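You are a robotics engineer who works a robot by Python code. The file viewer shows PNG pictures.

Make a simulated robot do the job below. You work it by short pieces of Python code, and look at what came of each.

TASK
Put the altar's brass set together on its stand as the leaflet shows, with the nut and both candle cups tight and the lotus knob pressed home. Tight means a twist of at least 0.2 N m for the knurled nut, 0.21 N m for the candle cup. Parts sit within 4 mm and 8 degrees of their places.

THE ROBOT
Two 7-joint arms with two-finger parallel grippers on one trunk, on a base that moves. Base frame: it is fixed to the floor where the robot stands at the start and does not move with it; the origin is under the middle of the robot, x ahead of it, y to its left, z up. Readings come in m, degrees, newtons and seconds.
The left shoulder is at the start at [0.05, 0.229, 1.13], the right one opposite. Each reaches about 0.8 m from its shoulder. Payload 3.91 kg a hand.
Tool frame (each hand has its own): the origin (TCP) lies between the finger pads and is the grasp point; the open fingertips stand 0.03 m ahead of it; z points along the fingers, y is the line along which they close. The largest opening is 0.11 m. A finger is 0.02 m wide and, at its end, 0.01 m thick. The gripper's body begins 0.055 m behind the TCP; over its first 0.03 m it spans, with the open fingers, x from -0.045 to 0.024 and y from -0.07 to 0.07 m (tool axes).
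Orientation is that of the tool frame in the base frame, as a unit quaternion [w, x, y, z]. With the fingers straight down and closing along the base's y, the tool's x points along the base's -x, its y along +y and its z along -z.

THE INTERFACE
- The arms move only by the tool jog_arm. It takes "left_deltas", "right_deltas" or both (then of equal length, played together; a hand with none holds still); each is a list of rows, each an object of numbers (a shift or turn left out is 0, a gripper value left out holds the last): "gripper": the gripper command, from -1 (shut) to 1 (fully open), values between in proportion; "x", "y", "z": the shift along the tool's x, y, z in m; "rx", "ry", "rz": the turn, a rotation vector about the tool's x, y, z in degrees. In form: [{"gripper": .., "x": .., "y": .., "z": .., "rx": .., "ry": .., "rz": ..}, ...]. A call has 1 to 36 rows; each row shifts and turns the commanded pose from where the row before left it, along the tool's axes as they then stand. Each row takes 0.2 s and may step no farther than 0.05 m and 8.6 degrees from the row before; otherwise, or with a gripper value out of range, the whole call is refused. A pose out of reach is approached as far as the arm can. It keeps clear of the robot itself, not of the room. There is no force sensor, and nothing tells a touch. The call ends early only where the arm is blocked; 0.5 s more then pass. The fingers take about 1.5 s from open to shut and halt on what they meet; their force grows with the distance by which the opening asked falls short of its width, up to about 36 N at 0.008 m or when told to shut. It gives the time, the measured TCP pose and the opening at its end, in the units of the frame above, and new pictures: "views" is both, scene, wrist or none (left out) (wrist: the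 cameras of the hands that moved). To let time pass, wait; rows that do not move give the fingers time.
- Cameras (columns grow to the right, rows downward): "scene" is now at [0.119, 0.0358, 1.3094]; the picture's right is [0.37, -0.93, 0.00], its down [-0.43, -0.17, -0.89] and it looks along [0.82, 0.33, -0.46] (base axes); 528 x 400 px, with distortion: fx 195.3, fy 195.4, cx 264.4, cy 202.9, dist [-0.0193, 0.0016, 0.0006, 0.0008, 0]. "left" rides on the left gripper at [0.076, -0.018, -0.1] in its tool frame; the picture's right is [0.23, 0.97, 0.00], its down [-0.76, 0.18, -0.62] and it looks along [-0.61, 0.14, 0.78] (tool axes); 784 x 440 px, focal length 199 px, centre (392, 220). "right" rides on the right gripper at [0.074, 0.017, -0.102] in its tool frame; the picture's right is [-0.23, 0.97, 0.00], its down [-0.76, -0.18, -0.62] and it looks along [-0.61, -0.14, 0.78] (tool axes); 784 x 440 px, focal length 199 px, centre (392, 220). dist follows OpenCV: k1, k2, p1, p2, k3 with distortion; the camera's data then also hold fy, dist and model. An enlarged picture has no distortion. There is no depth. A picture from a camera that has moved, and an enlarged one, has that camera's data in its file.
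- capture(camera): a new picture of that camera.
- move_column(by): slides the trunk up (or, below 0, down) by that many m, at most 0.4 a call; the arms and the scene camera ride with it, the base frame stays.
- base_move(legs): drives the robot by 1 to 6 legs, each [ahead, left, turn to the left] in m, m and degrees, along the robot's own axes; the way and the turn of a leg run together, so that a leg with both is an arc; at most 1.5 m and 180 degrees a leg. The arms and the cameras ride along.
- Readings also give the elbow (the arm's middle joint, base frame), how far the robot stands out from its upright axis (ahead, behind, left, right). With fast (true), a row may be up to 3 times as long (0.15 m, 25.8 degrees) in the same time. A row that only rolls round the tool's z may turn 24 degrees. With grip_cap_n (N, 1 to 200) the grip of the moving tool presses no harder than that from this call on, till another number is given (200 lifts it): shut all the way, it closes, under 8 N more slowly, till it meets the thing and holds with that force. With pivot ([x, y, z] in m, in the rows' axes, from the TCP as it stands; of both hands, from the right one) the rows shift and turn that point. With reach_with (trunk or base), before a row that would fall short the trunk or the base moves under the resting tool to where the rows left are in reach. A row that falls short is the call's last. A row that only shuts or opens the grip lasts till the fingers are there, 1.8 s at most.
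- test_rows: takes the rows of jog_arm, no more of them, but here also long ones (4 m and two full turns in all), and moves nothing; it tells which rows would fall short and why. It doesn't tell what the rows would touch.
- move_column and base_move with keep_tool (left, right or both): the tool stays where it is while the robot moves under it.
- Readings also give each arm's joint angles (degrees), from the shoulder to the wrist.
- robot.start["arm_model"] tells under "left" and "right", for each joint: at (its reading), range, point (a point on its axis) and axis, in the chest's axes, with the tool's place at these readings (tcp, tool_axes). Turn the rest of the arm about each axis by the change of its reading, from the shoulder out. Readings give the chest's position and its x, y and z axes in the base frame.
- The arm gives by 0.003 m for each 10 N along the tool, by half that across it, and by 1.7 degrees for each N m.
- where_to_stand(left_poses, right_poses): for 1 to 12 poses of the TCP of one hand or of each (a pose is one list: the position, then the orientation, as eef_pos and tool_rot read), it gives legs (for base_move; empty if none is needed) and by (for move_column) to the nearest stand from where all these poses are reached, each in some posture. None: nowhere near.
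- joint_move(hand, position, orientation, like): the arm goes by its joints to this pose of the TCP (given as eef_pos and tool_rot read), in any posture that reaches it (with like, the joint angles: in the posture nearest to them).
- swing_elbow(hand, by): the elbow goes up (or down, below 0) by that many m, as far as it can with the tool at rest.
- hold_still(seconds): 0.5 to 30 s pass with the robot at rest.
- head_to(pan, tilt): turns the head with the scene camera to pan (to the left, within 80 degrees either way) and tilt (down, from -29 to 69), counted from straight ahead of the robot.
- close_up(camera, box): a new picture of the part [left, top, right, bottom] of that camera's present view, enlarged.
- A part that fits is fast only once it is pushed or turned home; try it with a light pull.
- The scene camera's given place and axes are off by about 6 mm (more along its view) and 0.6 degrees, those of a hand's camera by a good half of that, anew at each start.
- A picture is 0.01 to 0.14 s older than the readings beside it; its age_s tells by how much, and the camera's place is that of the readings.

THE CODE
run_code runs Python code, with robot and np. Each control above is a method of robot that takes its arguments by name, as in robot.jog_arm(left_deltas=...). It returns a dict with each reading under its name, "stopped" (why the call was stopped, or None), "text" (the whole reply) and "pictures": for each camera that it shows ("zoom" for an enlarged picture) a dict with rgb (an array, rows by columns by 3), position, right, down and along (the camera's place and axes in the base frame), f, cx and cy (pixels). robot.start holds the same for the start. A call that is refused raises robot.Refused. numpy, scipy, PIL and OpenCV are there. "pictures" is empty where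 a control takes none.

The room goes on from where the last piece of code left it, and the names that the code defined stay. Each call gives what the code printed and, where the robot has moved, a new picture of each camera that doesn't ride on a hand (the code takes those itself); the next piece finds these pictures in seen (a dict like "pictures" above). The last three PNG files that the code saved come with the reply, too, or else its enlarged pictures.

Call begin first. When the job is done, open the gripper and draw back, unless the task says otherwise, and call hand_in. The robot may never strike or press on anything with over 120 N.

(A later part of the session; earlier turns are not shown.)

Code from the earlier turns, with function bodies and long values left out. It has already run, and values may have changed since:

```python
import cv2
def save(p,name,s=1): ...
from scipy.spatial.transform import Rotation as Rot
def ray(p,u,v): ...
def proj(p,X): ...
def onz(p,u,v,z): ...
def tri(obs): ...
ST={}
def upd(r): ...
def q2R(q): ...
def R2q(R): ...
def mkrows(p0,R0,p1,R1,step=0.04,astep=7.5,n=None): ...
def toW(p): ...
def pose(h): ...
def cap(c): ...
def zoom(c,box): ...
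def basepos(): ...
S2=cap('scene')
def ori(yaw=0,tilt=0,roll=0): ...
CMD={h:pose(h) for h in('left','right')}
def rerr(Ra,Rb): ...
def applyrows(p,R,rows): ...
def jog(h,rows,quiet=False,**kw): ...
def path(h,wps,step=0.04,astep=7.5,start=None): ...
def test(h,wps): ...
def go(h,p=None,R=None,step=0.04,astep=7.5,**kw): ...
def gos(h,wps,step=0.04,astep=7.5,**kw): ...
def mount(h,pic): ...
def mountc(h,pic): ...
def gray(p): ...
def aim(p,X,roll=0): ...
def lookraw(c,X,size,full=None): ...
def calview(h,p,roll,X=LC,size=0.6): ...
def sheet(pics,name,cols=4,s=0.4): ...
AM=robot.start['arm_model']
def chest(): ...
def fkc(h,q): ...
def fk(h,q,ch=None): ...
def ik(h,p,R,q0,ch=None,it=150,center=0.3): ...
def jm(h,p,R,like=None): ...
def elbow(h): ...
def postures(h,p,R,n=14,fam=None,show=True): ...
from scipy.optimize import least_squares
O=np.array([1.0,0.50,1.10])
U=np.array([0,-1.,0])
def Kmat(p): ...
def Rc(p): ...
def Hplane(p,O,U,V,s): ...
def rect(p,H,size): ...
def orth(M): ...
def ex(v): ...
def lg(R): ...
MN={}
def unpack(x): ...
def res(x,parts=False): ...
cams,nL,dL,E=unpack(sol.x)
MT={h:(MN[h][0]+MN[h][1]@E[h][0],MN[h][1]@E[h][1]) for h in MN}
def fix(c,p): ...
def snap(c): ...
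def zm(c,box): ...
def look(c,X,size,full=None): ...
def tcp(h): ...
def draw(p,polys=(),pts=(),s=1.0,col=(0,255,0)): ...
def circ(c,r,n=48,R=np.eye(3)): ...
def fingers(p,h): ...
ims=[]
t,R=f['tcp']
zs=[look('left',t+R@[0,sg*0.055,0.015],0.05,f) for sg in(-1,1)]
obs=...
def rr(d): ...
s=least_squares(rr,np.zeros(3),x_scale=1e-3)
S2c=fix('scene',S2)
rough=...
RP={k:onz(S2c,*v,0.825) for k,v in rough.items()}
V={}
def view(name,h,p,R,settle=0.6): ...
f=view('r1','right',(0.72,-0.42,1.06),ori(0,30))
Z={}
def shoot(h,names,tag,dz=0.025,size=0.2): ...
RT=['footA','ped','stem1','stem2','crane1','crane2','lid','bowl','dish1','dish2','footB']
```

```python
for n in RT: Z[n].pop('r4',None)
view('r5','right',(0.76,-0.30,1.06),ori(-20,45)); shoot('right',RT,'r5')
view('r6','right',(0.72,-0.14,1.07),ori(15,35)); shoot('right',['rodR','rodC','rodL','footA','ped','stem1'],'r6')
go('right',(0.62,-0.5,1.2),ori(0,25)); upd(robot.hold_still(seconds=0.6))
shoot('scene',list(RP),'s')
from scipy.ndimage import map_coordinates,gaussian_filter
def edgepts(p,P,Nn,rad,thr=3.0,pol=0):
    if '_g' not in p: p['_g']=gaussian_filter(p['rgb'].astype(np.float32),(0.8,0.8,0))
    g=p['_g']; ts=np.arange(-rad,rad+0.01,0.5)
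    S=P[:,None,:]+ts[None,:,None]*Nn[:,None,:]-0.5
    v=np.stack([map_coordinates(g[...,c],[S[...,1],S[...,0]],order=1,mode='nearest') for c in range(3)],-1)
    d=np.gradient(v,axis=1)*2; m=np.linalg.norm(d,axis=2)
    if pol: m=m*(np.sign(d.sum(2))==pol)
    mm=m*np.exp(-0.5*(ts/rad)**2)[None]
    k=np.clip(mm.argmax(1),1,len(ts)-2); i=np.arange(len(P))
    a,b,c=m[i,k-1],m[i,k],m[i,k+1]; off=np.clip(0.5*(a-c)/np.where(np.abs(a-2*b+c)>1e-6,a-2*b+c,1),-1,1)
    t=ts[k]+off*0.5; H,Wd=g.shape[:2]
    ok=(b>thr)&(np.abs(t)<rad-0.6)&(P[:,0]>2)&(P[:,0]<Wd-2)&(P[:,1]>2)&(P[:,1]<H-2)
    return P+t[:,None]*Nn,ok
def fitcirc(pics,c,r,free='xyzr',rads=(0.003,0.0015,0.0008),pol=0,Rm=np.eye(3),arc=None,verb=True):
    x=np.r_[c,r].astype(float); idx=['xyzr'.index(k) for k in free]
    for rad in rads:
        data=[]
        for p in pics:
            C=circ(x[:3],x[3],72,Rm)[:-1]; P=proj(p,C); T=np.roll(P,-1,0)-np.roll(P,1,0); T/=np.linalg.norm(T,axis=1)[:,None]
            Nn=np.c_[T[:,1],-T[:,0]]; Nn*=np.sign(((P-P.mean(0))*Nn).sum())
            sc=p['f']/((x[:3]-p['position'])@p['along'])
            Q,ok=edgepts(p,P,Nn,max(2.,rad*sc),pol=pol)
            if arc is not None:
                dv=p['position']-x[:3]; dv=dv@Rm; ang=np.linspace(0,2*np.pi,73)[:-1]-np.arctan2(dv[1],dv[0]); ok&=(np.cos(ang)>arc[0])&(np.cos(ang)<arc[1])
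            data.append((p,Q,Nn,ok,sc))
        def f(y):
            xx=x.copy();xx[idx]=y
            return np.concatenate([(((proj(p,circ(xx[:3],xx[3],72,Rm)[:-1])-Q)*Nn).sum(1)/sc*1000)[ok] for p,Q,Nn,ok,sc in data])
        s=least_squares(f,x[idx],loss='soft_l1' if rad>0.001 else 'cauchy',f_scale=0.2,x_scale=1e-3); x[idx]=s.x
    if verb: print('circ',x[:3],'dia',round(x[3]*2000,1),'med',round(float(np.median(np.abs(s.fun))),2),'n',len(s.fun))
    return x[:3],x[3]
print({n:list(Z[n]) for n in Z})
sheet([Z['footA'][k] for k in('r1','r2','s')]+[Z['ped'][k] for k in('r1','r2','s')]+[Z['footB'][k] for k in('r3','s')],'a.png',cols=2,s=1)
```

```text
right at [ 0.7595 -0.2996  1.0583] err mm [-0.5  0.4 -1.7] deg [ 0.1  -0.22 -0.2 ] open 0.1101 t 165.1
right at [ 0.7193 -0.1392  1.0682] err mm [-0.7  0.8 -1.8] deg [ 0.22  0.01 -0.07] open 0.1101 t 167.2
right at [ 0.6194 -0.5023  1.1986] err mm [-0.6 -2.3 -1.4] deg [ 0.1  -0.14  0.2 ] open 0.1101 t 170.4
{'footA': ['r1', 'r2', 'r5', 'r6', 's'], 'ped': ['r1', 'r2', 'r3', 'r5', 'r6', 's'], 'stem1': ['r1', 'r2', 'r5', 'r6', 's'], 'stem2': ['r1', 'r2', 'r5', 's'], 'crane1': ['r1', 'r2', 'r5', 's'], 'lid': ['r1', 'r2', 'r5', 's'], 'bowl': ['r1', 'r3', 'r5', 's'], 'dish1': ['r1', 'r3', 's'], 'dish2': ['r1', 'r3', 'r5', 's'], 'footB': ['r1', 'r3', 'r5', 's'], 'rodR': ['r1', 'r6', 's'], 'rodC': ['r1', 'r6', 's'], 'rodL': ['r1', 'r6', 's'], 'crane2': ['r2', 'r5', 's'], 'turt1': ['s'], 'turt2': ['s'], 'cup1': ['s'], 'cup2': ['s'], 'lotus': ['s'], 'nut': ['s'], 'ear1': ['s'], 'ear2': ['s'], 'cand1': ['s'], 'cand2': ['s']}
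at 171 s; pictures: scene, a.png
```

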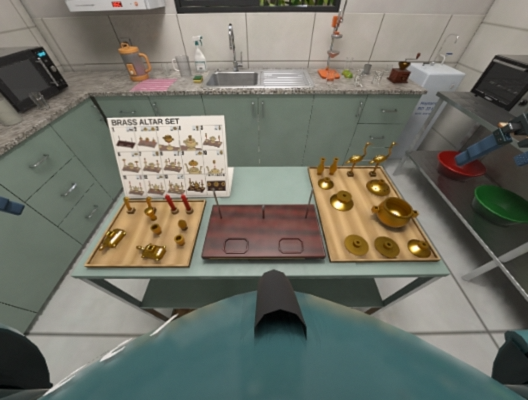

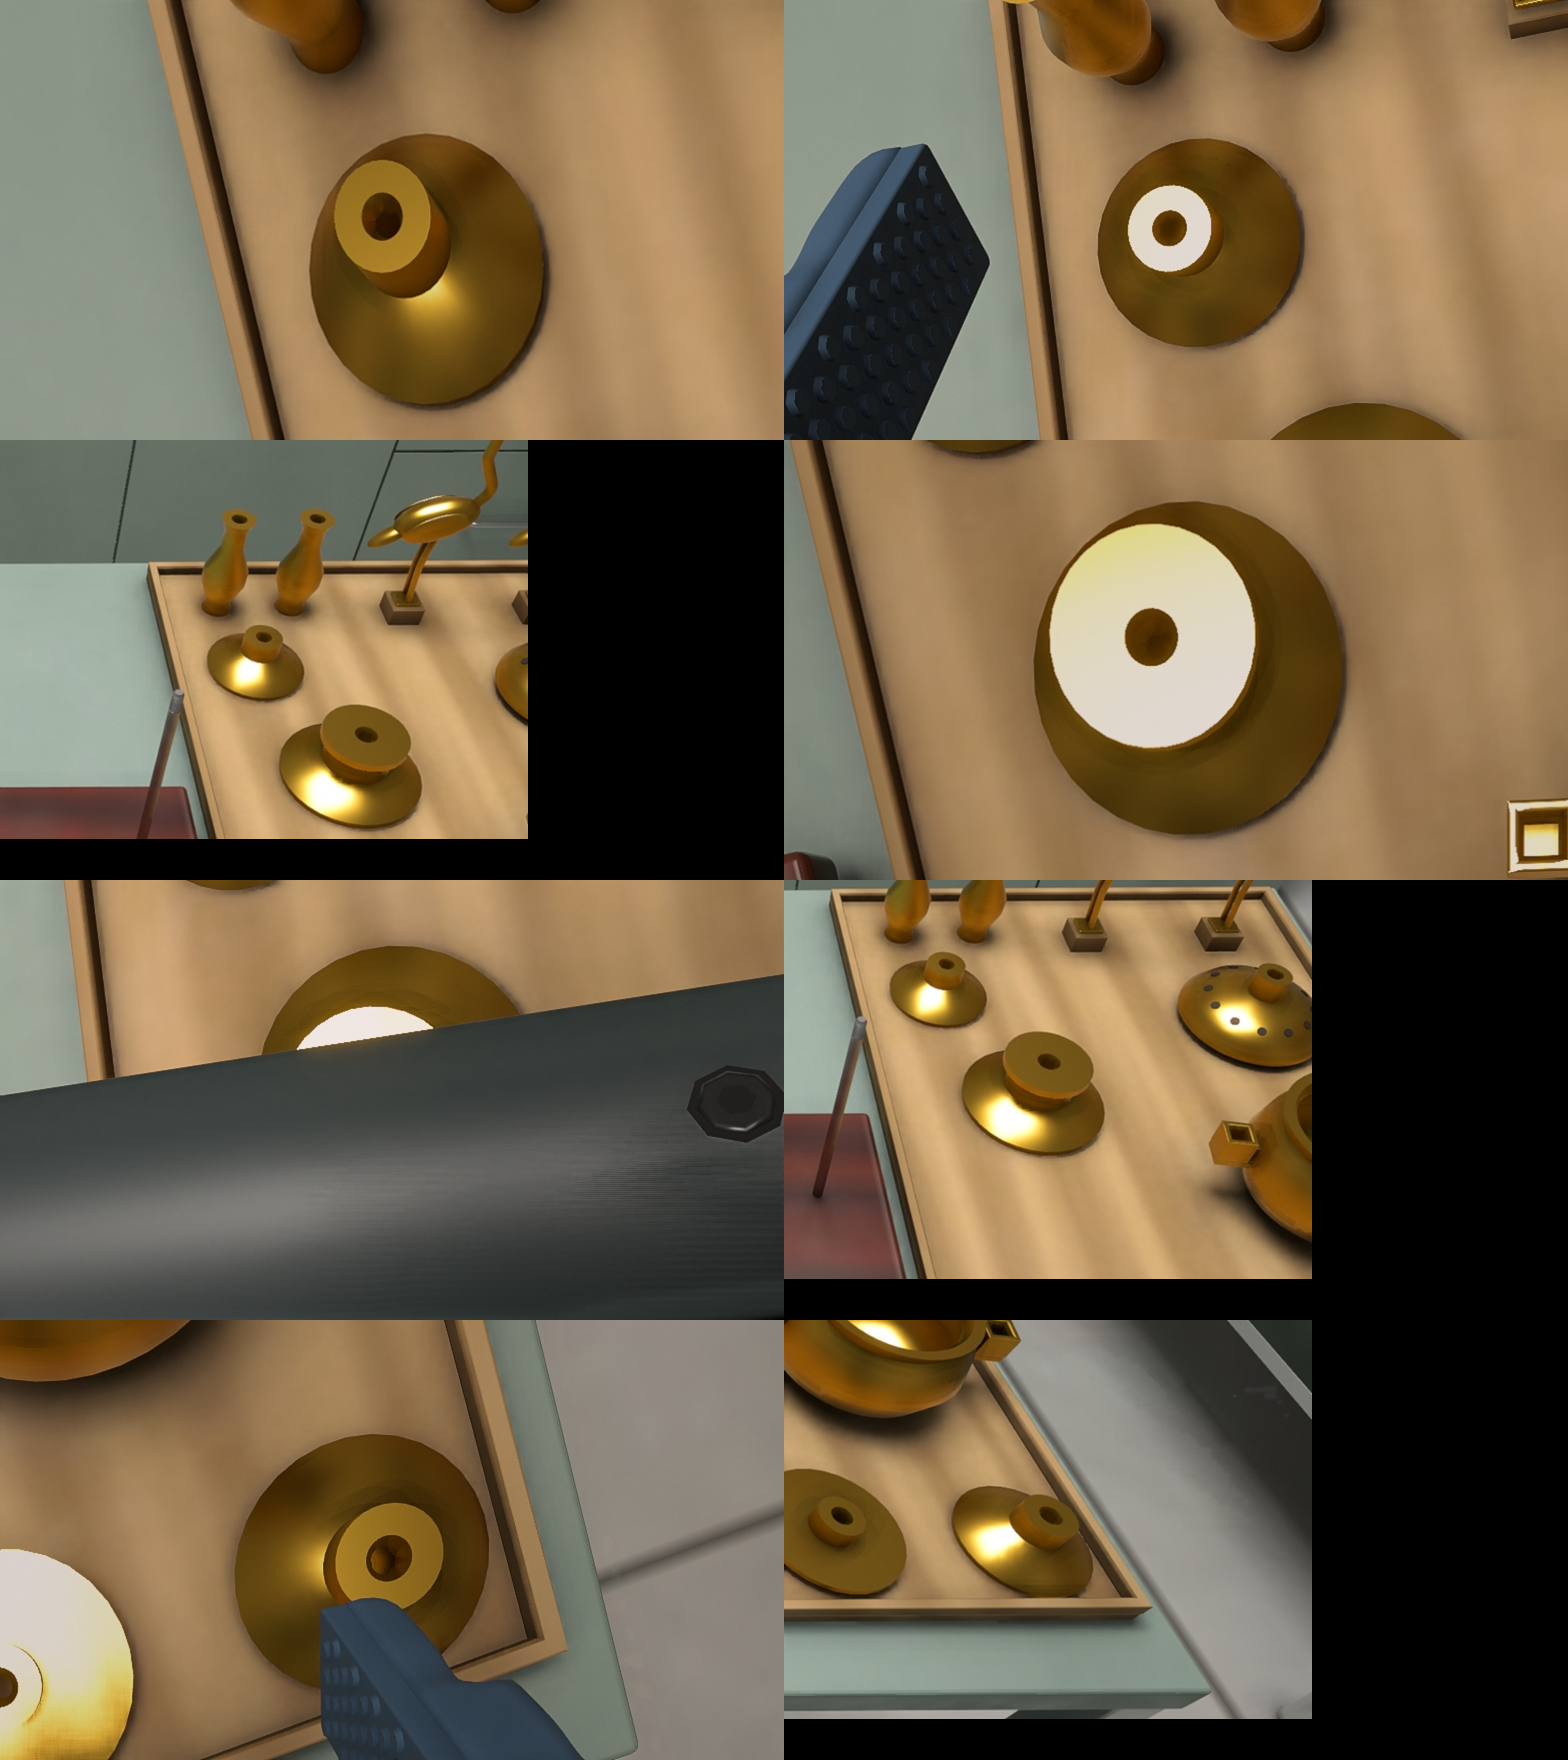

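```python
def T(n,**kw):
    X,e=tri([(Z[n][k],*uv) for k,uv in kw.items()]); print(n,X,np.round(e*1000,1)); return X
def PZ(n,*ks): return [Z[n][k] for k in ks]
P={}
c=T('footA',r1=(382,216),r2=(1169-784,228),s=(263,637-440))
pics=PZ('footA','r1','r2','r5','r6')
c,r=fitcirc(pics,c,0.0055); P['footA']=c; fitcirc(pics,c,0.0135); fitcirc(pics,c-[0,0,0.03],0.0355,rads=(0.005,0.002,0.001))
c=T('ped',r1=(1151-784,637-440),s=(1049-784,1062-880))
pics=PZ('ped','r1','r3','r5','r6')
c,r=fitcirc(pics,c,0.0065); P['ped']=c; fitcirc(pics,c,0.026); fitcirc(pics,c-[0,0,0.035],0.044,rads=(0.005,0.002,0.001))
c=T('footB',r3=(389,1558-1320),s=(1050-784,1516-1320))
pics=PZ('footB','r3','s','r1')
c,r=fitcirc(pics[:2],c,0.0055); P['footB']=c; fitcirc(pics[:2],c,0.0135)
sheet([Z[n][k] for n in('rodR','rodC','rodL') for k in('r1','r6','s')],'a.png',cols=3,s=0.8)
```

```text
footA [ 0.9378 -0.3292  0.8563] [0.6 0.8 0.7]
circ [ 0.938  -0.3292  0.855 ] dia 11.0 med 0.18 n 196
circ [ 0.9367 -0.33    0.8573] dia 26.0 med 0.08 n 206
circ [ 0.9377 -0.3298  0.8279] dia 69.6 med 0.27 n 237
ped [ 0.8342 -0.3685  0.8657] [0.1 0.1]
circ [ 0.8338 -0.3687  0.8645] dia 14.1 med 0.17 n 221
circ [ 0.8338 -0.3687  0.8644] dia 54.0 med 0.17 n 225
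circ [ 0.8334 -0.3691  0.8296] dia 90.5 med 0.24 n 223
footB [ 0.6307 -0.5652  0.8559] [0.4 0.4]
circ [ 0.6304 -0.5652  0.8565] dia 11.0 med 0.12 n 144
circ [ 0.6304 -0.5652  0.8565] dia 25.9 med 0.11 n 132
at 171 s; pictures: a.png
```

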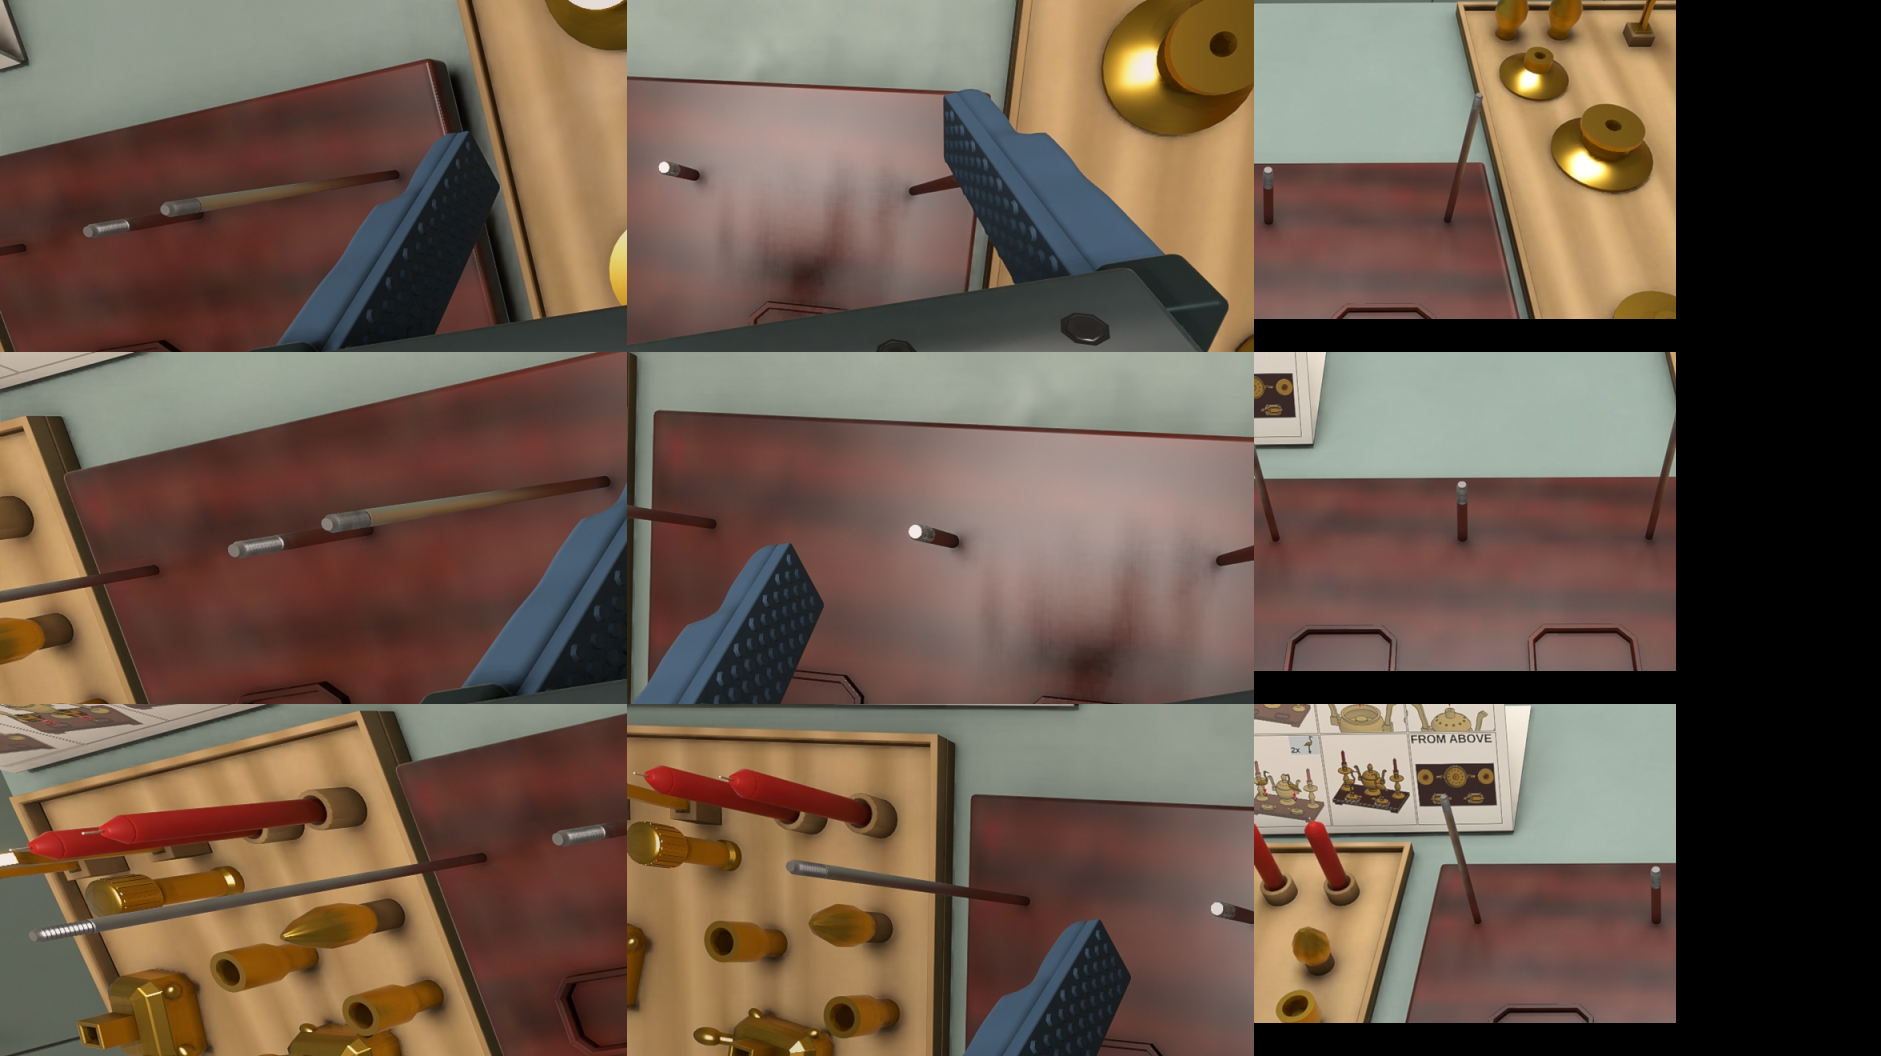

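```python
def s8(u,v): return (u/0.8,v/0.8)
P['rodR']=T('rodR',r1=s8(166,209),s=s8(224,97)); T('rodR',r1=s8(396,175),s=s8(194,219),r6=s8(286,191))
P['rodC']=T('rodC',r1=s8(234,197),r6=s8(288,180),s=s8(208,133)); T('rodC',r1=s8(368,179),r6=s8(326,190),s=s8(208,187))
P['rodL']=T('rodL',r1=s8(34,232),r6=s8(165,162),s=s8(190,96)); T('rodL',r1=s8(483,153),r6=s8(399,198),s=s8(223,217))
sheet(PZ('bowl','r1','r3','r5','s')+PZ('lid','r2','r5')+PZ('stem1','r2','r5'),'a.png',cols=2,s=1)
```

```text
rodR [ 0.7419 -0.2098  0.9925] [0.3 0.3]
rodR [ 0.7416 -0.2108  0.8525] [0.7 0.8 0.8]
rodC [ 0.7425 -0.0642  0.9154] [0.7 0.8 0.1]
rodC [ 0.7412 -0.0642  0.8518] [0.4 0.6 0.6]
rodL [0.7426 0.0822 0.9929] [1.  0.3 0.8]
rodL [0.7429 0.0823 0.8518] [0.5 1.2 1.1]
at 171 s; pictures: a.png
```

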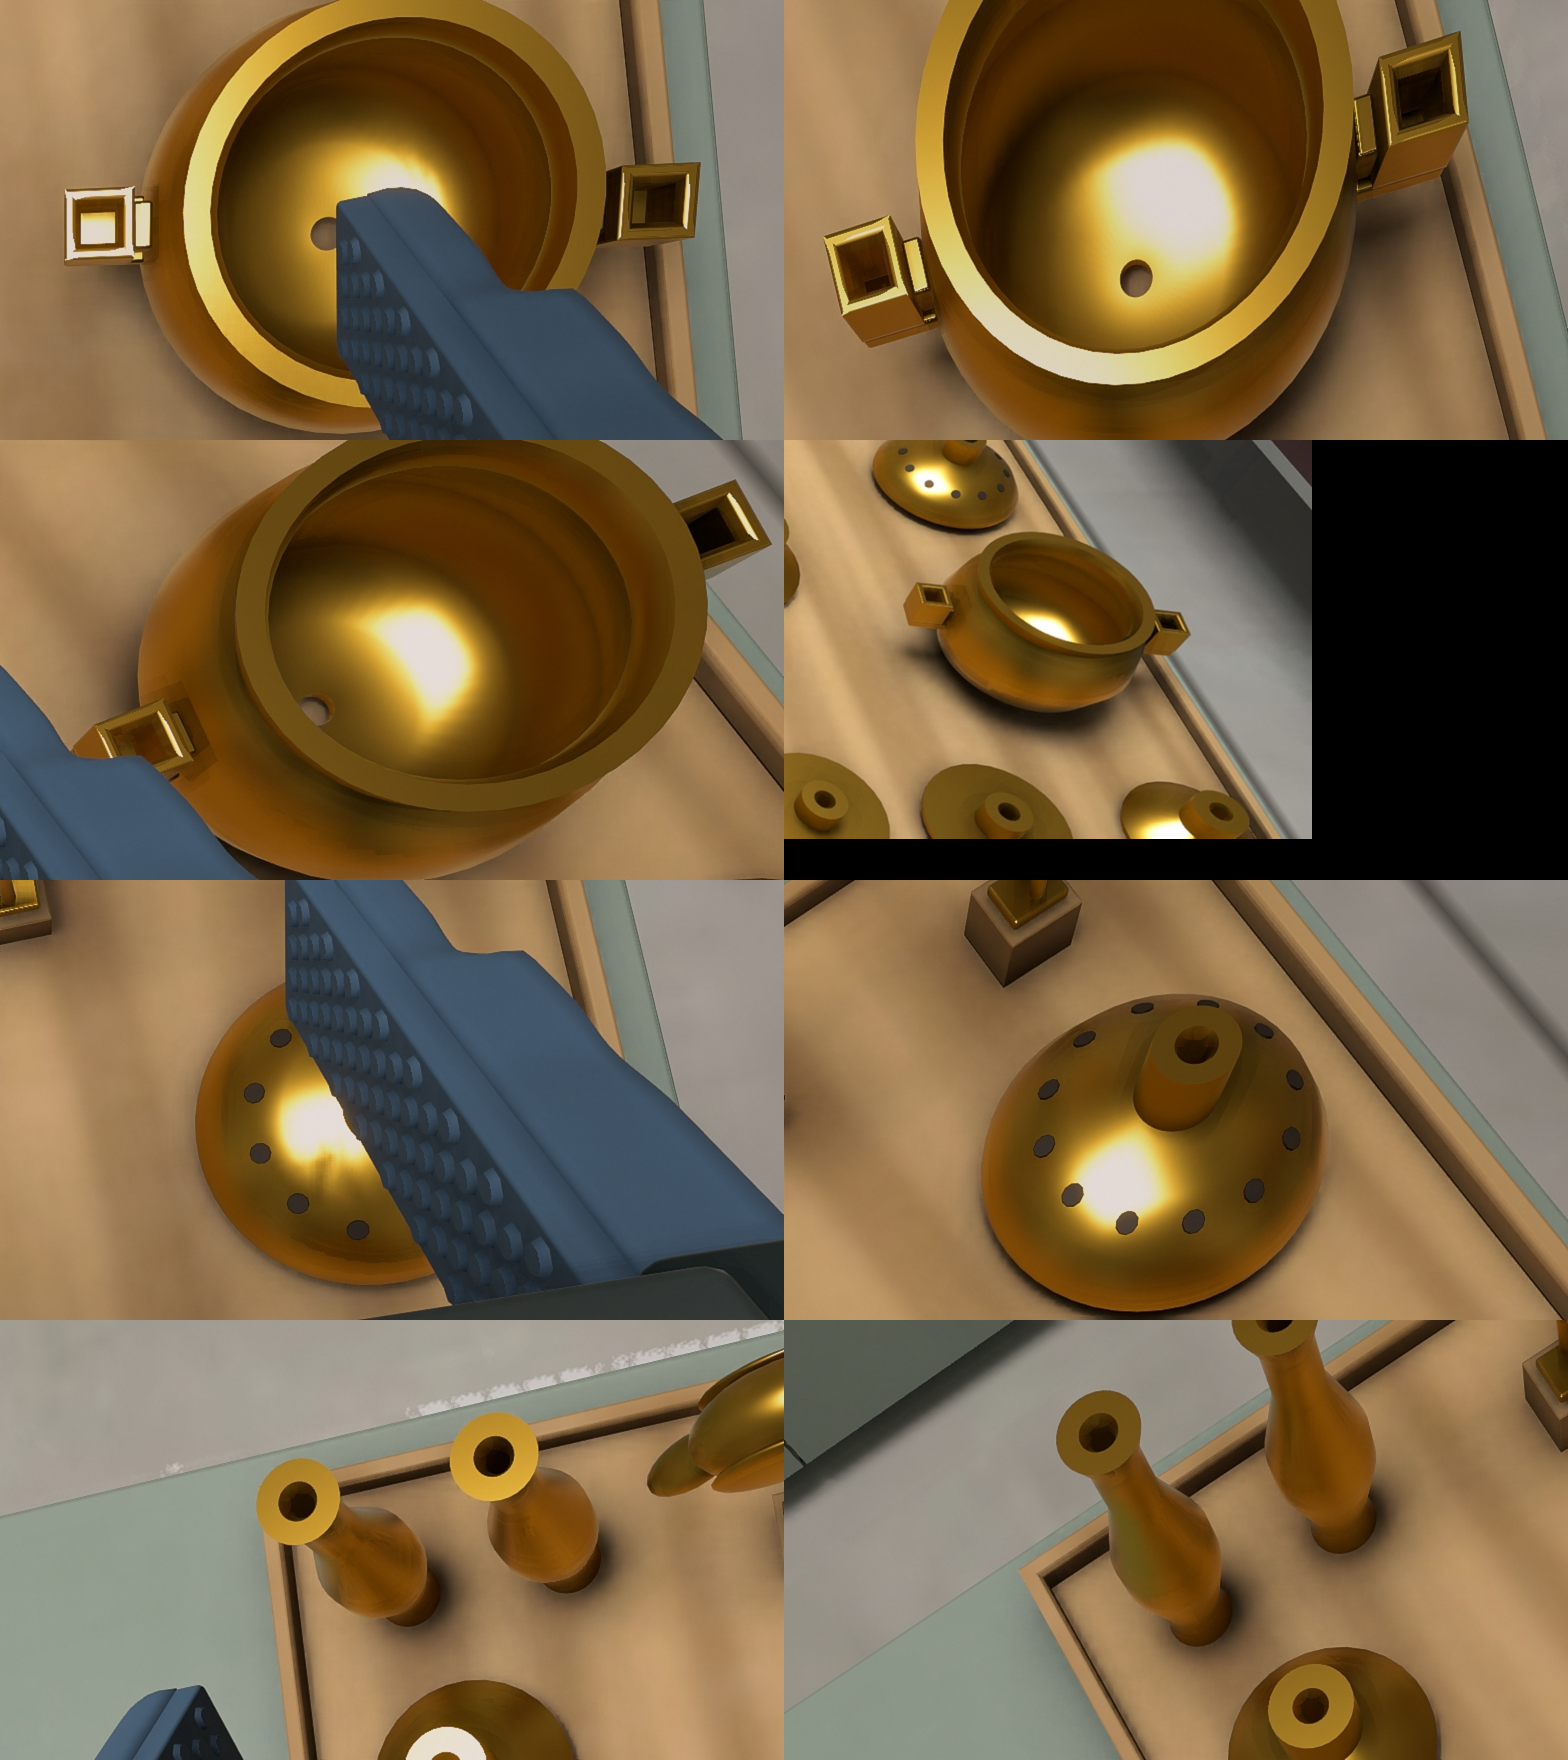

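```python
c=T('bowl',r1=(327,233),r3=(1136-784,278),r5=(317,711-440))
pics=PZ('bowl','r1','r3','r5')
ch,r=fitcirc(pics,c,0.005,rads=(0.0015,0.0008))
sl=T('bowl',r1=(99,225),r3=(866-784,263),r5=(143,741-440),s=(935-784,594-440))
sr=T('bowl',r1=(658,200),r3=(1420-784,86),s=(1170-784,621-440))
print('socket dist',np.linalg.norm(sl-sr),'mid',(sl+sr)/2,'ang',np.degrees(np.arctan2(*(sl-sr)[[1,0]])))
c=T('bowl',r1=(395,196),r5=(470,615-440),s=(1066-784,593-440))
cb,r=fitcirc(pics,c,0.052,rads=(0.004,0.002,0.001)); fitcirc(pics,cb,r-0.0075)
P['bowl']=cb;P['sockL']=sl;P['sockR']=sr
c=T('stem1',r2=(298,1501-1320),r5=(1099-784,1432-1320)); pics=PZ('stem1','r2','r5','r6'); c,r=fitcirc(pics,c,0.0055); fitcirc(pics,c,0.012); P['stem1']=c
c=T('stem1',r2=(494,1456-1320),r5=(1274-784,1322-1320)); pics=PZ('stem2','r2','r5'); c,r=fitcirc(pics,c,0.0055); fitcirc(pics,c,0.012); P['stem2']=c
c=onz(Z['lid']['r5'],1196-784,1044-880,0.875); print(c)
ims=[]
for k in('r1','r5','s'): ims.append(draw(Z['lid'][k],pts=[c]))
for n in('dish1','dish2'):
    c=onz(Z[n]['r3'],*( (389,218) if n=='dish1' else (383,217)),0.839); pics=PZ(n,'r3','s'); c,r=fitcirc(pics,c,0.0055,rads=(0.004,0.002,0.001)); fitcirc(pics,c,0.0125); fitcirc(pics,c-[0,0,0.01],0.039);P[n]=c
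    ims.append(draw(Z[n]['s'],[circ(c,0.0055),circ(c,0.0125)]))
sheet(ims,'a.png',cols=2,s=1)
```

```text
bowl [ 0.7522 -0.5206  0.8318] [1.3 0.4 1. ]
circ [ 0.7522 -0.5209  0.8305] dia 9.1 med 0.05 n 133
bowl [ 0.7634 -0.457   0.8784] [0.7 0.8 0.4 0.5]
bowl [ 0.7422 -0.5839  0.8781] [0.5 0.5 0.6]
socket dist 0.12863295013580073 mid [ 0.7528 -0.5205  0.8783] ang 80.55042040345664
bowl [ 0.7523 -0.522   0.8924] [2.5 2.5 0.3]
circ [ 0.7515 -0.5215  0.8942] dia 101.5 med 0.28 n 64
circ [ 0.7493 -0.5231  0.8942] dia 86.0 med 0.27 n 82
stem1 [ 1.0042 -0.3163  0.9076] [0.2 0.2]
circ [ 1.0041 -0.3162  0.9076] dia 10.9 med 0.17 n 144
circ [ 1.0041 -0.3162  0.9075] dia 23.8 med 0.15 n 143
stem1 [ 1.0059 -0.3701  0.9036] [0. 0.]
circ [ 1.0038 -0.3709  0.9078] dia 10.9 med 0.1 n 144
circ [ 1.0037 -0.371   0.9078] dia 23.8 med 0.13 n 141
[ 0.9052 -0.5377  0.875 ]
circ [ 0.6457 -0.362   0.8372] dia 11.3 med 0.03 n 97
circ [ 0.6457 -0.3624  0.838 ] dia 24.6 med 0.07 n 93
circ [ 0.6456 -0.3641  0.8287] dia 76.9 med 0.07 n 93
circ [ 0.637  -0.4611  0.8389] dia 11.2 med 0.04 n 100
circ [ 0.637  -0.4609  0.8372] dia 24.5 med 0.08 n 85
circ [ 0.637  -0.4613  0.8278] dia 77.1 med 0.09 n 106
at 171 s; pictures: a.png
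```

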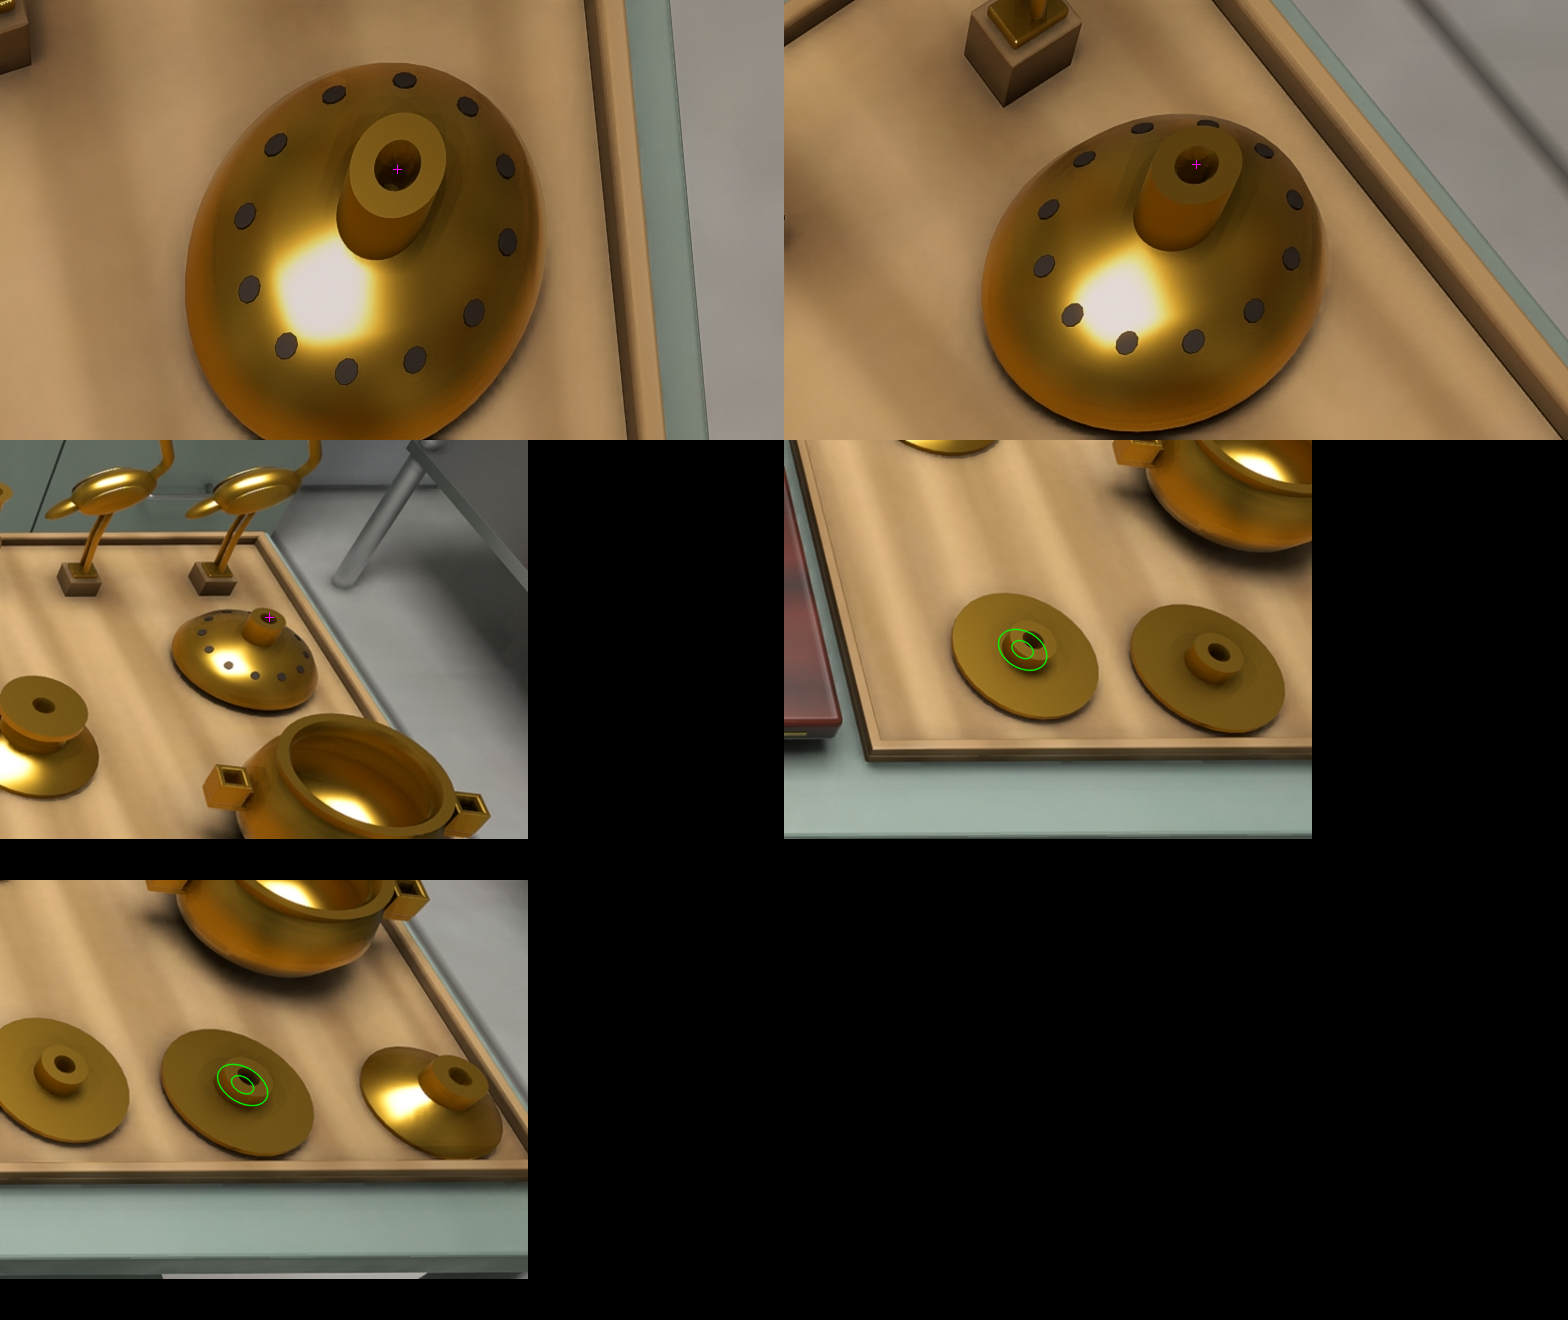

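```python
P['lid']=fitcirc(PZ('lid','r1','r5'),onz(Z['lid']['r5'],412,164,0.875),0.0055)[0]; fitcirc(PZ('lid','r1','r5'),P['lid'],0.0125)
P['dish1']=T('dish1',r3=(389,218),s=(1032-784,640-440)); P['dish2']=T('dish2',r3=(383,217),s=(249,1077-880))
for n in('dish1','dish2'):
    P[n]=fitcirc(PZ(n,'r3','s'),P[n],0.0055,rads=(0.001,0.0008))[0]; fitcirc(PZ(n,'r3','s'),P[n],0.037,free='zr',rads=(0.01,0.004,0.001))
def rings(c,prof): return [circ([c[0],c[1],z],r) for r,z in prof]
def crop(im,p,X,w=260,h=220,s=2):
    u,v=proj(p,X)*s; u=int(np.clip(u,w,im.shape[1]-w)); v=int(np.clip(v,h,im.shape[0]-h)); return im[v-h:v+h,u-w:u+w]
def ov(n,k,prof,s=2,c=None,dz=-0.02):
    c=P[n] if c is None else c; p=Z[n][k]; return crop(draw(p,rings(c,prof),s=s),p,c+[0,0,dz],s=s)
FP=[(0.013,0.8565),(0.013,0.845),(0.035,0.828)]
PP=[(0.027,0.8645),(0.027,0.861),(0.019,0.847),(0.045,0.829)]
SP=[(0.012,0.9077),(0.0085,0.895),(0.017,0.858),(0.011,0.826)]
sheet([ov('footA','r1',FP),ov('footB','s',FP,3),ov('footA','r6',FP),ov('ped','r3',PP,1.5),ov('ped','s',PP,3),ov('ped','r6',PP,1.5),ov('stem1','r5',SP,1.5,dz=-0.04),ov('stem1','s',SP,3,dz=-0.04),ov('dish1','s',[(0.012,0.847),(0.012,0.836),(0.037,0.836)],3,dz=-0.01)],'a.png',cols=3,s=1)
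```

```text
circ [ 0.9059 -0.5379  0.8749] dia 10.6 med 0.08 n 138
circ [ 0.9061 -0.538   0.8747] dia 21.8 med 0.05 n 115
dish1 [ 0.6464 -0.3651  0.8449] [0.7 0.7]
dish2 [ 0.6376 -0.4617  0.8458] [0.2 0.2]
circ [ 0.6466 -0.3651  0.8456] dia 10.9 med 0.05 n 104
circ [ 0.6466 -0.3651  0.8324] dia 76.1 med 0.13 n 108
circ [ 0.6371 -0.4617  0.8461] dia 10.9 med 0.07 n 127
circ [ 0.6371 -0.4617  0.8323] dia 76.0 med 0.09 n 109
at 171 s; pictures: a.png
```

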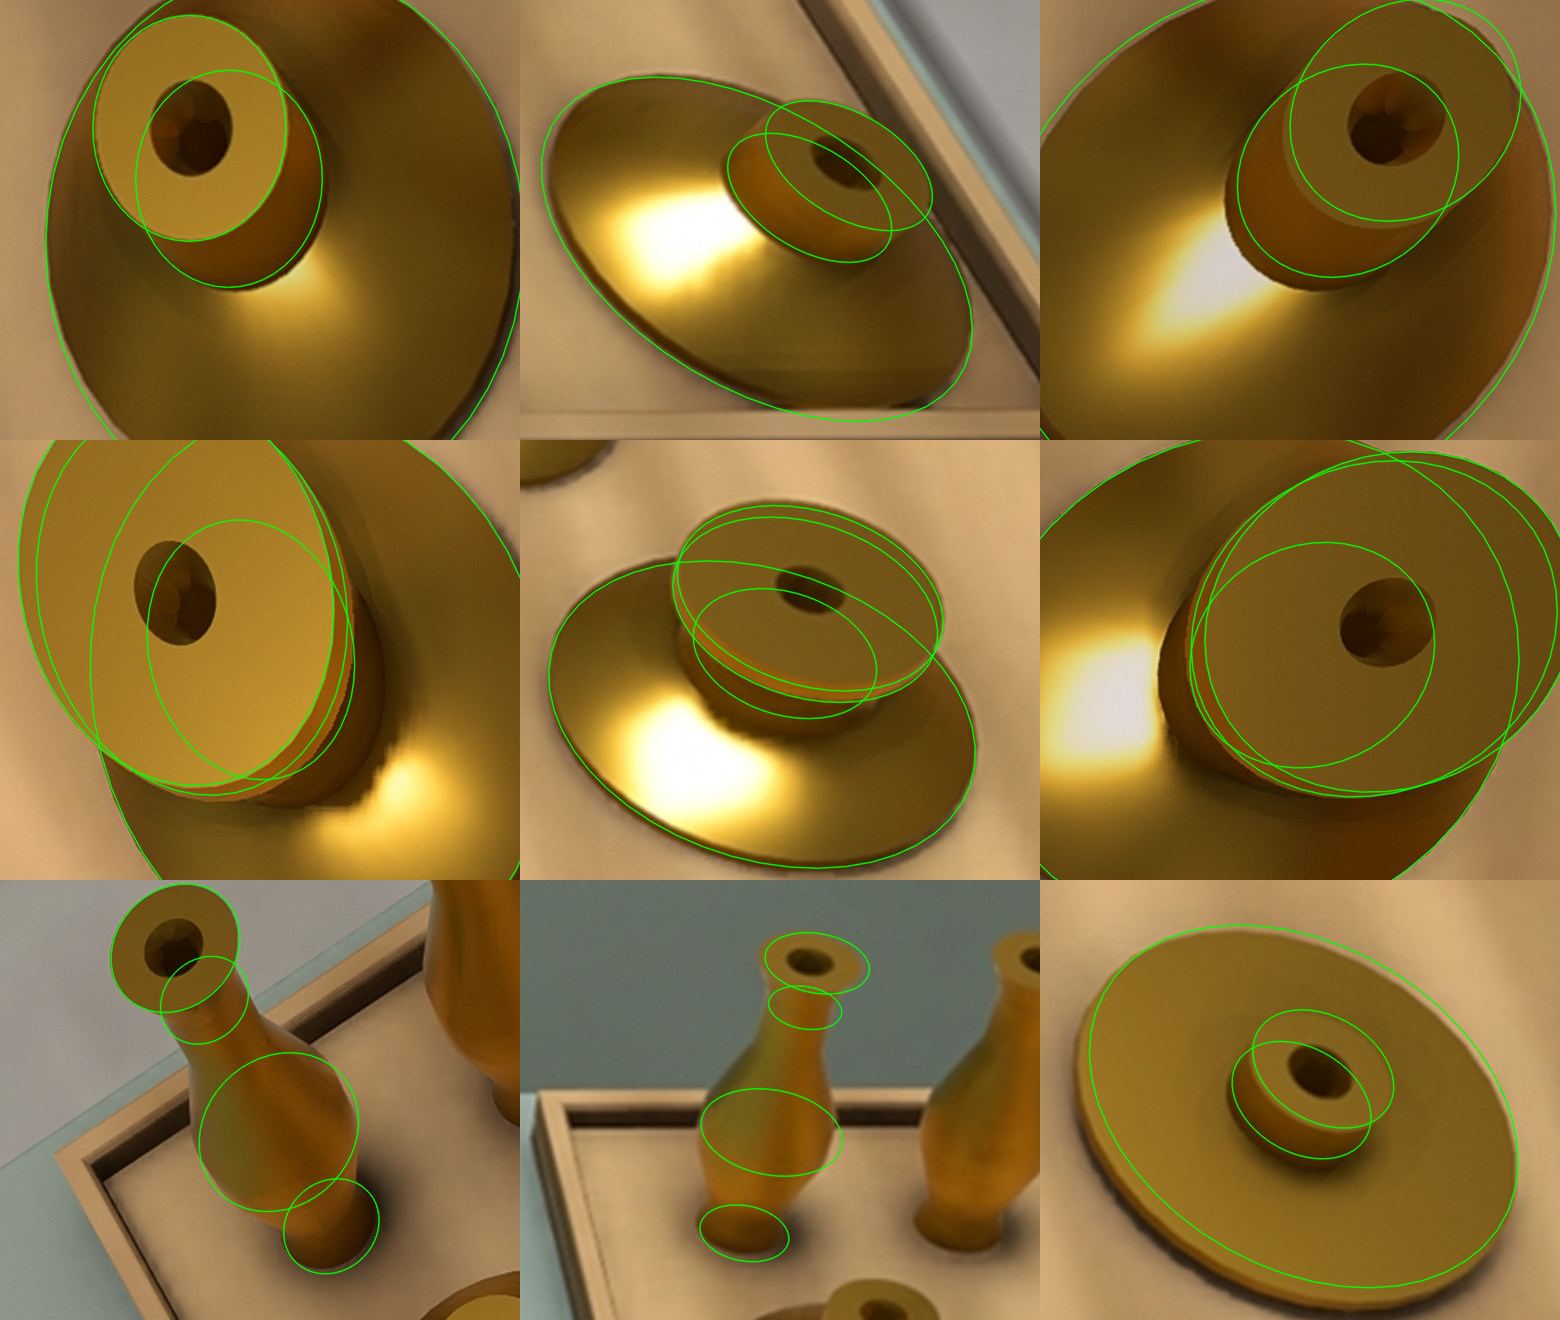

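```python
from scipy.spatial import cKDTree
ZT=0.826; ZS=0.852
def sor(prof,d=0.003):
    out=[]
    for (r0,z0),(r1,z1) in zip(prof[:-1],prof[1:]):
        for t in np.linspace(0,1,max(2,int(np.hypot(r1-r0,z1-z0)/d)+1)):
            r=r0+t*(r1-r0); out.append(circ([0,0,z0+t*(z1-z0)],r,max(6,int(2*np.pi*r/d))))
    return np.vstack(out)
def box(lo,hi,d=0.003):
    ax=[np.linspace(a,b,max(2,int((b-a)/d)+1)) for a,b in zip(lo,hi)]; out=[]
    for k in range(3):
        for v in(lo[k],hi[k]):
            a=list(ax);a[k]=[v]; out.append(np.stack(np.meshgrid(*a),-1).reshape(-1,3))
    return np.vstack(out)
PROF={'foot':[(0.035,0),(0.035,0.003),(0.013,0.018),(0.013,0.030),(0.0055,0.030)],
 'ped':[(0.045,0),(0.045,0.003),(0.02,0.018),(0.02,0.030),(0.027,0.035),(0.027,0.0385),(0.007,0.0385)],
 'stem':[(0.011,0),(0.010,0.008),(0.017,0.030),(0.0085,0.068),(0.012,0.0815),(0.0055,0.0815)],
 'dish':[(0.012,0),(0.038,0.003),(0.038,0.0065),(0.012,0.008),(0.012,0.020),(0.0055,0.020)],
 'bowl':[(0.02,0),(0.045,0.01),(0.057,0.03),(0.056,0.045),(0.049,0.060),(0.051,0.068),(0.043,0.068),(0.043,0.06),(0.05,0.035),(0.038,0.013),(0.005,0.005)],
 'lid':[(0.04,0),(0.049,0.006),(0.045,0.018),(0.03,0.028),(0.011,0.033),(0.011,0.049),(0.005,0.049)]}
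OBJ={}
def put(name,pts,pos,R=np.eye(3)):
    OBJ[name]=dict(loc=pts,pos=np.array(pos,float),R=R,tree=cKDTree(pts@R.T+pos))
def moveobj(name,pos,R=np.eye(3)): put(name,OBJ[name]['loc'],pos,R)
def Rz(a): return Rot.from_euler('z',a,degrees=True).as_matrix()
for n,k in dict(footA='foot',footB='foot',ped='ped',stem1='stem',stem2='stem',dish1='dish',dish2='dish',lid='lid').items(): put(n,sor(PROF[k]),[P[n][0],P[n][1],ZT])
put('bowl',np.vstack([sor(PROF['bowl']),box([-.009,.05,.032],[.009,.073,.0525]),box([-.009,-.073,.032],[.009,-.05,.0525])]),[0.7524,-0.5207,ZT],Rz(-9.45))
for n in('rodL','rodC','rodR'): put(n,sor([(0.004,0),(0.004,P[n][2]-ZS)]),[P[n][0],P[n][1],ZS])
put('stand',box([0.585,-0.25,0.83],[0.805,0.122,ZS],0.005),[0,0,0])
put('table',box([0.535,-0.62,0.80],[1.08,0.50,ZT],0.006),[0,0,0])
def rim(x0,x1,y0,y1): return np.vstack([box([x0,y0,ZT],[x1,y0+.006,0.834]),box([x0,y1-.006,ZT],[x1,y1,0.834]),box([x0,y0,ZT],[x0+.006,y1,0.834]),box([x1-.006,y0,ZT],[x1,y1,0.834])])
put('rims',np.vstack([rim(0.59,1.06,-0.612,-0.268),rim(0.58,0.85,0.15,0.48)]),[0,0,0])
g=np.stack(np.meshgrid(np.linspace(0,0.44,60),np.linspace(0,0.31,45)),-1).reshape(-1,2)
put('leaflet',O+g[:,:1]*U+g[:,1:]*(np.array([0.885-1.0,0,0.82-1.10])/0.3027),[0,0,0])
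for n in('crane1','crane2'): put(n,np.vstack([box([-.015,-.015,0],[.015,.015,.085]),box([-.015,-.04,.07],[.015,.05,.11]),box([-.006,-.06,.1],[.006,-.02,.17])]),[0.992,RP[n][1]+0.005,ZT])
def gripper_pts(h,w):
    w=w/2; out={}
    f=[box([-.01,w,0.003],[.01,w+.01,.03],.003),box([-.011,w,-0.025],[.011,w+.016,.003],.004),box([-.013,w,-0.055],[.013,w+.024,-.025],.005)]
    f=np.vstack(f); out['fing']=np.vstack([f,f*[1,-1,1]])
    out['body']=np.vstack([box([-.045,-.07,-.085],[.024,.07,-.055],.006),box([-.05,-.068,-.125],[.035,.068,-.085],.008),sor([(0.045,-0.125),(0.05,-0.25)],0.01)])
    c,Rm=MN[h]; out['cam']=np.vstack([box([-.026,-.026,-.03],[.026,.026,0.004],.006)@Rm.T+c,box([.03,-.02,-.14],[.075,.02,-.11],.008)])
    return out
def clear(h,poses,w,excl=(),held=None,lim=0.02):
    gp=gripper_pts(h,w); best={}
    if held is not None: gp['held']=held
    for p,R in poses:
        for k,pts in gp.items():
            X=pts@R.T+p
            for n,o in OBJ.items():
                if n in excl: continue
                d=o['tree'].query(X,distance_upper_bound=lim)[0].min()
                if d<best.get((k,n),lim): best[(k,n)]=d
    return {k[0]+'-'+k[1]:round(v*1000,1) for k,v in best.items()}
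def interp(wps,d=0.01,da=5):
    out=[wps[0]]
    for (p0,R0),(p1,R1) in zip(wps[:-1],wps[1:]):
        rv=lg(R0.T@R1); n=int(max(1,np.linalg.norm(np.array(p1)-p0)/d,np.degrees(np.linalg.norm(rv))/da))
        out+=[(np.array(p0)+(np.array(p1)-p0)*t,R0@ex(rv*t)) for t in np.linspace(0,1,n+1)[1:]]
    return out
def gpose(c,zv,yaw,tilt,back=0.0):
    R=ori(yaw,tilt); v=np.array([c[0],c[1],zv])-back*np.array([np.cos(np.radians(yaw)),np.sin(np.radians(yaw)),0])
    return v-R@np.array([-0.01,0,0.03]),R
def column(by):
    r=upd(robot.move_column(by=by)); upd(robot.hold_still(seconds=0.6))
    for h in CMD: CMD[h]=tcp(h)
    print('chest',chest()[0],r['stopped'])
column(-0.09)
UP=np.array([0,0,1.])
def track(h,q,wps):
    rg=np.array(AM[h]['range']); out=[]
    for p,R in interp(wps,0.08,20):
        q,e,er,el=ik(h,p,R,q,it=22,center=0.25); out.append((np.minimum(q-rg[:,0],rg[:,1]-q).min() if e<1e-3 else -e*1000,q,el))
    return out
def plan(h,wps,n=8):
    res=[]
    for fam in 'AB':
        for q,m,el in postures(h,*wps[0],n=n,fam=fam,show=False):
            t=track(h,q,wps); res.append((min(a[0] for a in t),q,t[-1][1],min(a[2][2] for a in t)))
    res.sort(key=lambda a:-a[0])
    for r in res[:4]: print('margin',round(r[0]),np.round(r[1]),'->',np.round(r[2]),'elbow z',round(r[3],2))
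    return res
P['footA']=np.array([0.9372,-0.3297,0.8562])
pg,Rg=gpose(P['footA'],0.8462,0,45,0.002)
pl,Rl=gpose(P['rodL'],0.8462-ZT+ZS,30,45,0.002)
print(clear('right',interp([(pg+0.1*UP,Rg),(pg,Rg)]),0.046)); print(clear('right',interp([(pl+0.16*UP,Rl),(pl,Rl)]),0.046))
res=plan('right',[(pg+0.2*UP,Rg),(pg,Rg),(pg+0.19*UP,Rg),(pl+0.165*UP,Rl),(pl,Rl)])
```

```text
chest [ 0.2171 -0.0716  1.1621] None
{'fing-footA': np.float64(7.3), 'body-ped': np.float64(17.1)}
{'fing-rodL': np.float64(19.1)}
margin 23 [  93.   37.  -86.   70.   64.  -59. -141.] -> [  79.    0. -101.   84.   36.  -58. -107.] elbow z 1.09
margin 22 [  94.   37.  -88.   70. -115.   58.   39.] -> [  84.   -1. -106.   84. -141.   55.   78.] elbow z 1.1
margin -109 [ 68. -18.  36.  70. -28. -81. 155.] -> [ 20. -23. -27.  85. -17. -72. 172.] elbow z 0.9
at 173 s; pictures: scene
```

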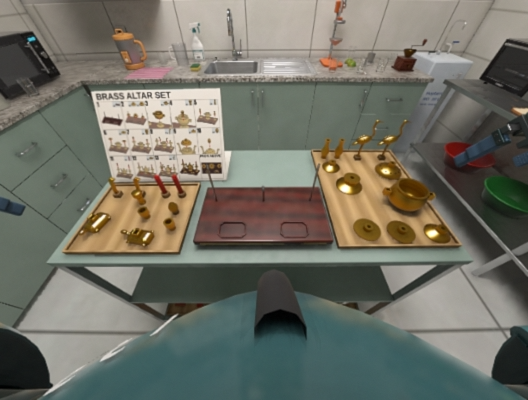

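```python
def grip(h,w=None,cap=None,g=None):
    if g is None: g=float(np.clip(w/0.11*2-1,-1,1))
    kw={} if cap is None else dict(grip_cap_n=cap)
    r=upd(robot.jog_arm(**{h+'_deltas':[dict(gripper=g)]},**kw)); print(h,'opening',ST[h+'_opening'],r['stopped']); return r
def wait(s=0.6): return upd(robot.hold_still(seconds=s))
def settle(h,p=None,R=None,tol=0.0005,atol=0.15,n=3,verb=True):
    p=CMD[h][0] if p is None else np.array(p,float); R=CMD[h][1] if R is None else R
    for i in range(n+1):
        wait(0.6); pm,Rm=tcp(h); e=pm-p; er=rerr(Rm,R)
        if verb: print('  settle',np.round(e*1000,1),np.round(er,2))
        if (np.abs(e).max()<tol and np.abs(er).max()<atol) or i==n: break
        k=0.8
        jog(h,mkrows(pm,Rm,pm-k*e,ex(-k*np.radians(er))@Rm),quiet=True); CMD[h]=(p.copy(),R.copy())
    CMD[h]=(p.copy(),R.copy()); return pm,Rm
jm('right',pg+0.2*UP,Rg,[94,37,-88,70,-115,58,39])
grip('right',0.046)
print(test('right',[(pg,Rg),(pg+0.19*UP,Rg),(pl+0.165*UP,Rl),(pl,Rl)]))
go('right',pg+0.04*UP,Rg); settle('right')
z=look('right',P['footA'],0.14); c,r=fitcirc([z],P['footA'],0.013,free='xy'); c2,r=fitcirc([z,Z['footA']['r1'],Z['footA']['r6']],P['footA'],0.0055,free='xyz')
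save(draw(z,[circ(c,0.013),circ(c,0.0055)],s=1.5),'a.png')
```

```text
right jm [ 0.9224 -0.3294  1.0751] [1.3 0.3 0.6] [ 0.06  0.05 -0.09] [93.4, 37.1, -86.6, 69.3, -115.6, 58.8, 38.6] None t 175.7
right opening 0.0464 None
every row is in reach
right at [ 0.9206 -0.329   0.9145] err mm [-0.5  0.7  0. ] deg [ 0.06  0.05 -0.09] open 0.0464 t 178.1
  settle [-0.6  0.1  0.1] [ 0.02  0.08 -0.12]
  settle [1.  0.4 0.8] [ 0.   -0.01 -0.14]
  settle [-0.5 -1.1 -0.4] [-0.03  0.1   0.34]
  settle [ 1.4  0.8 -0.2] [ 0.02  0.16 -0.17]
circ [ 0.938  -0.329   0.8562] dia 26.0 med 0.08 n 72
circ [ 0.9381 -0.3289  0.8553] dia 11.0 med 0.16 n 205
at 182 s; pictures: scene, a.png
```

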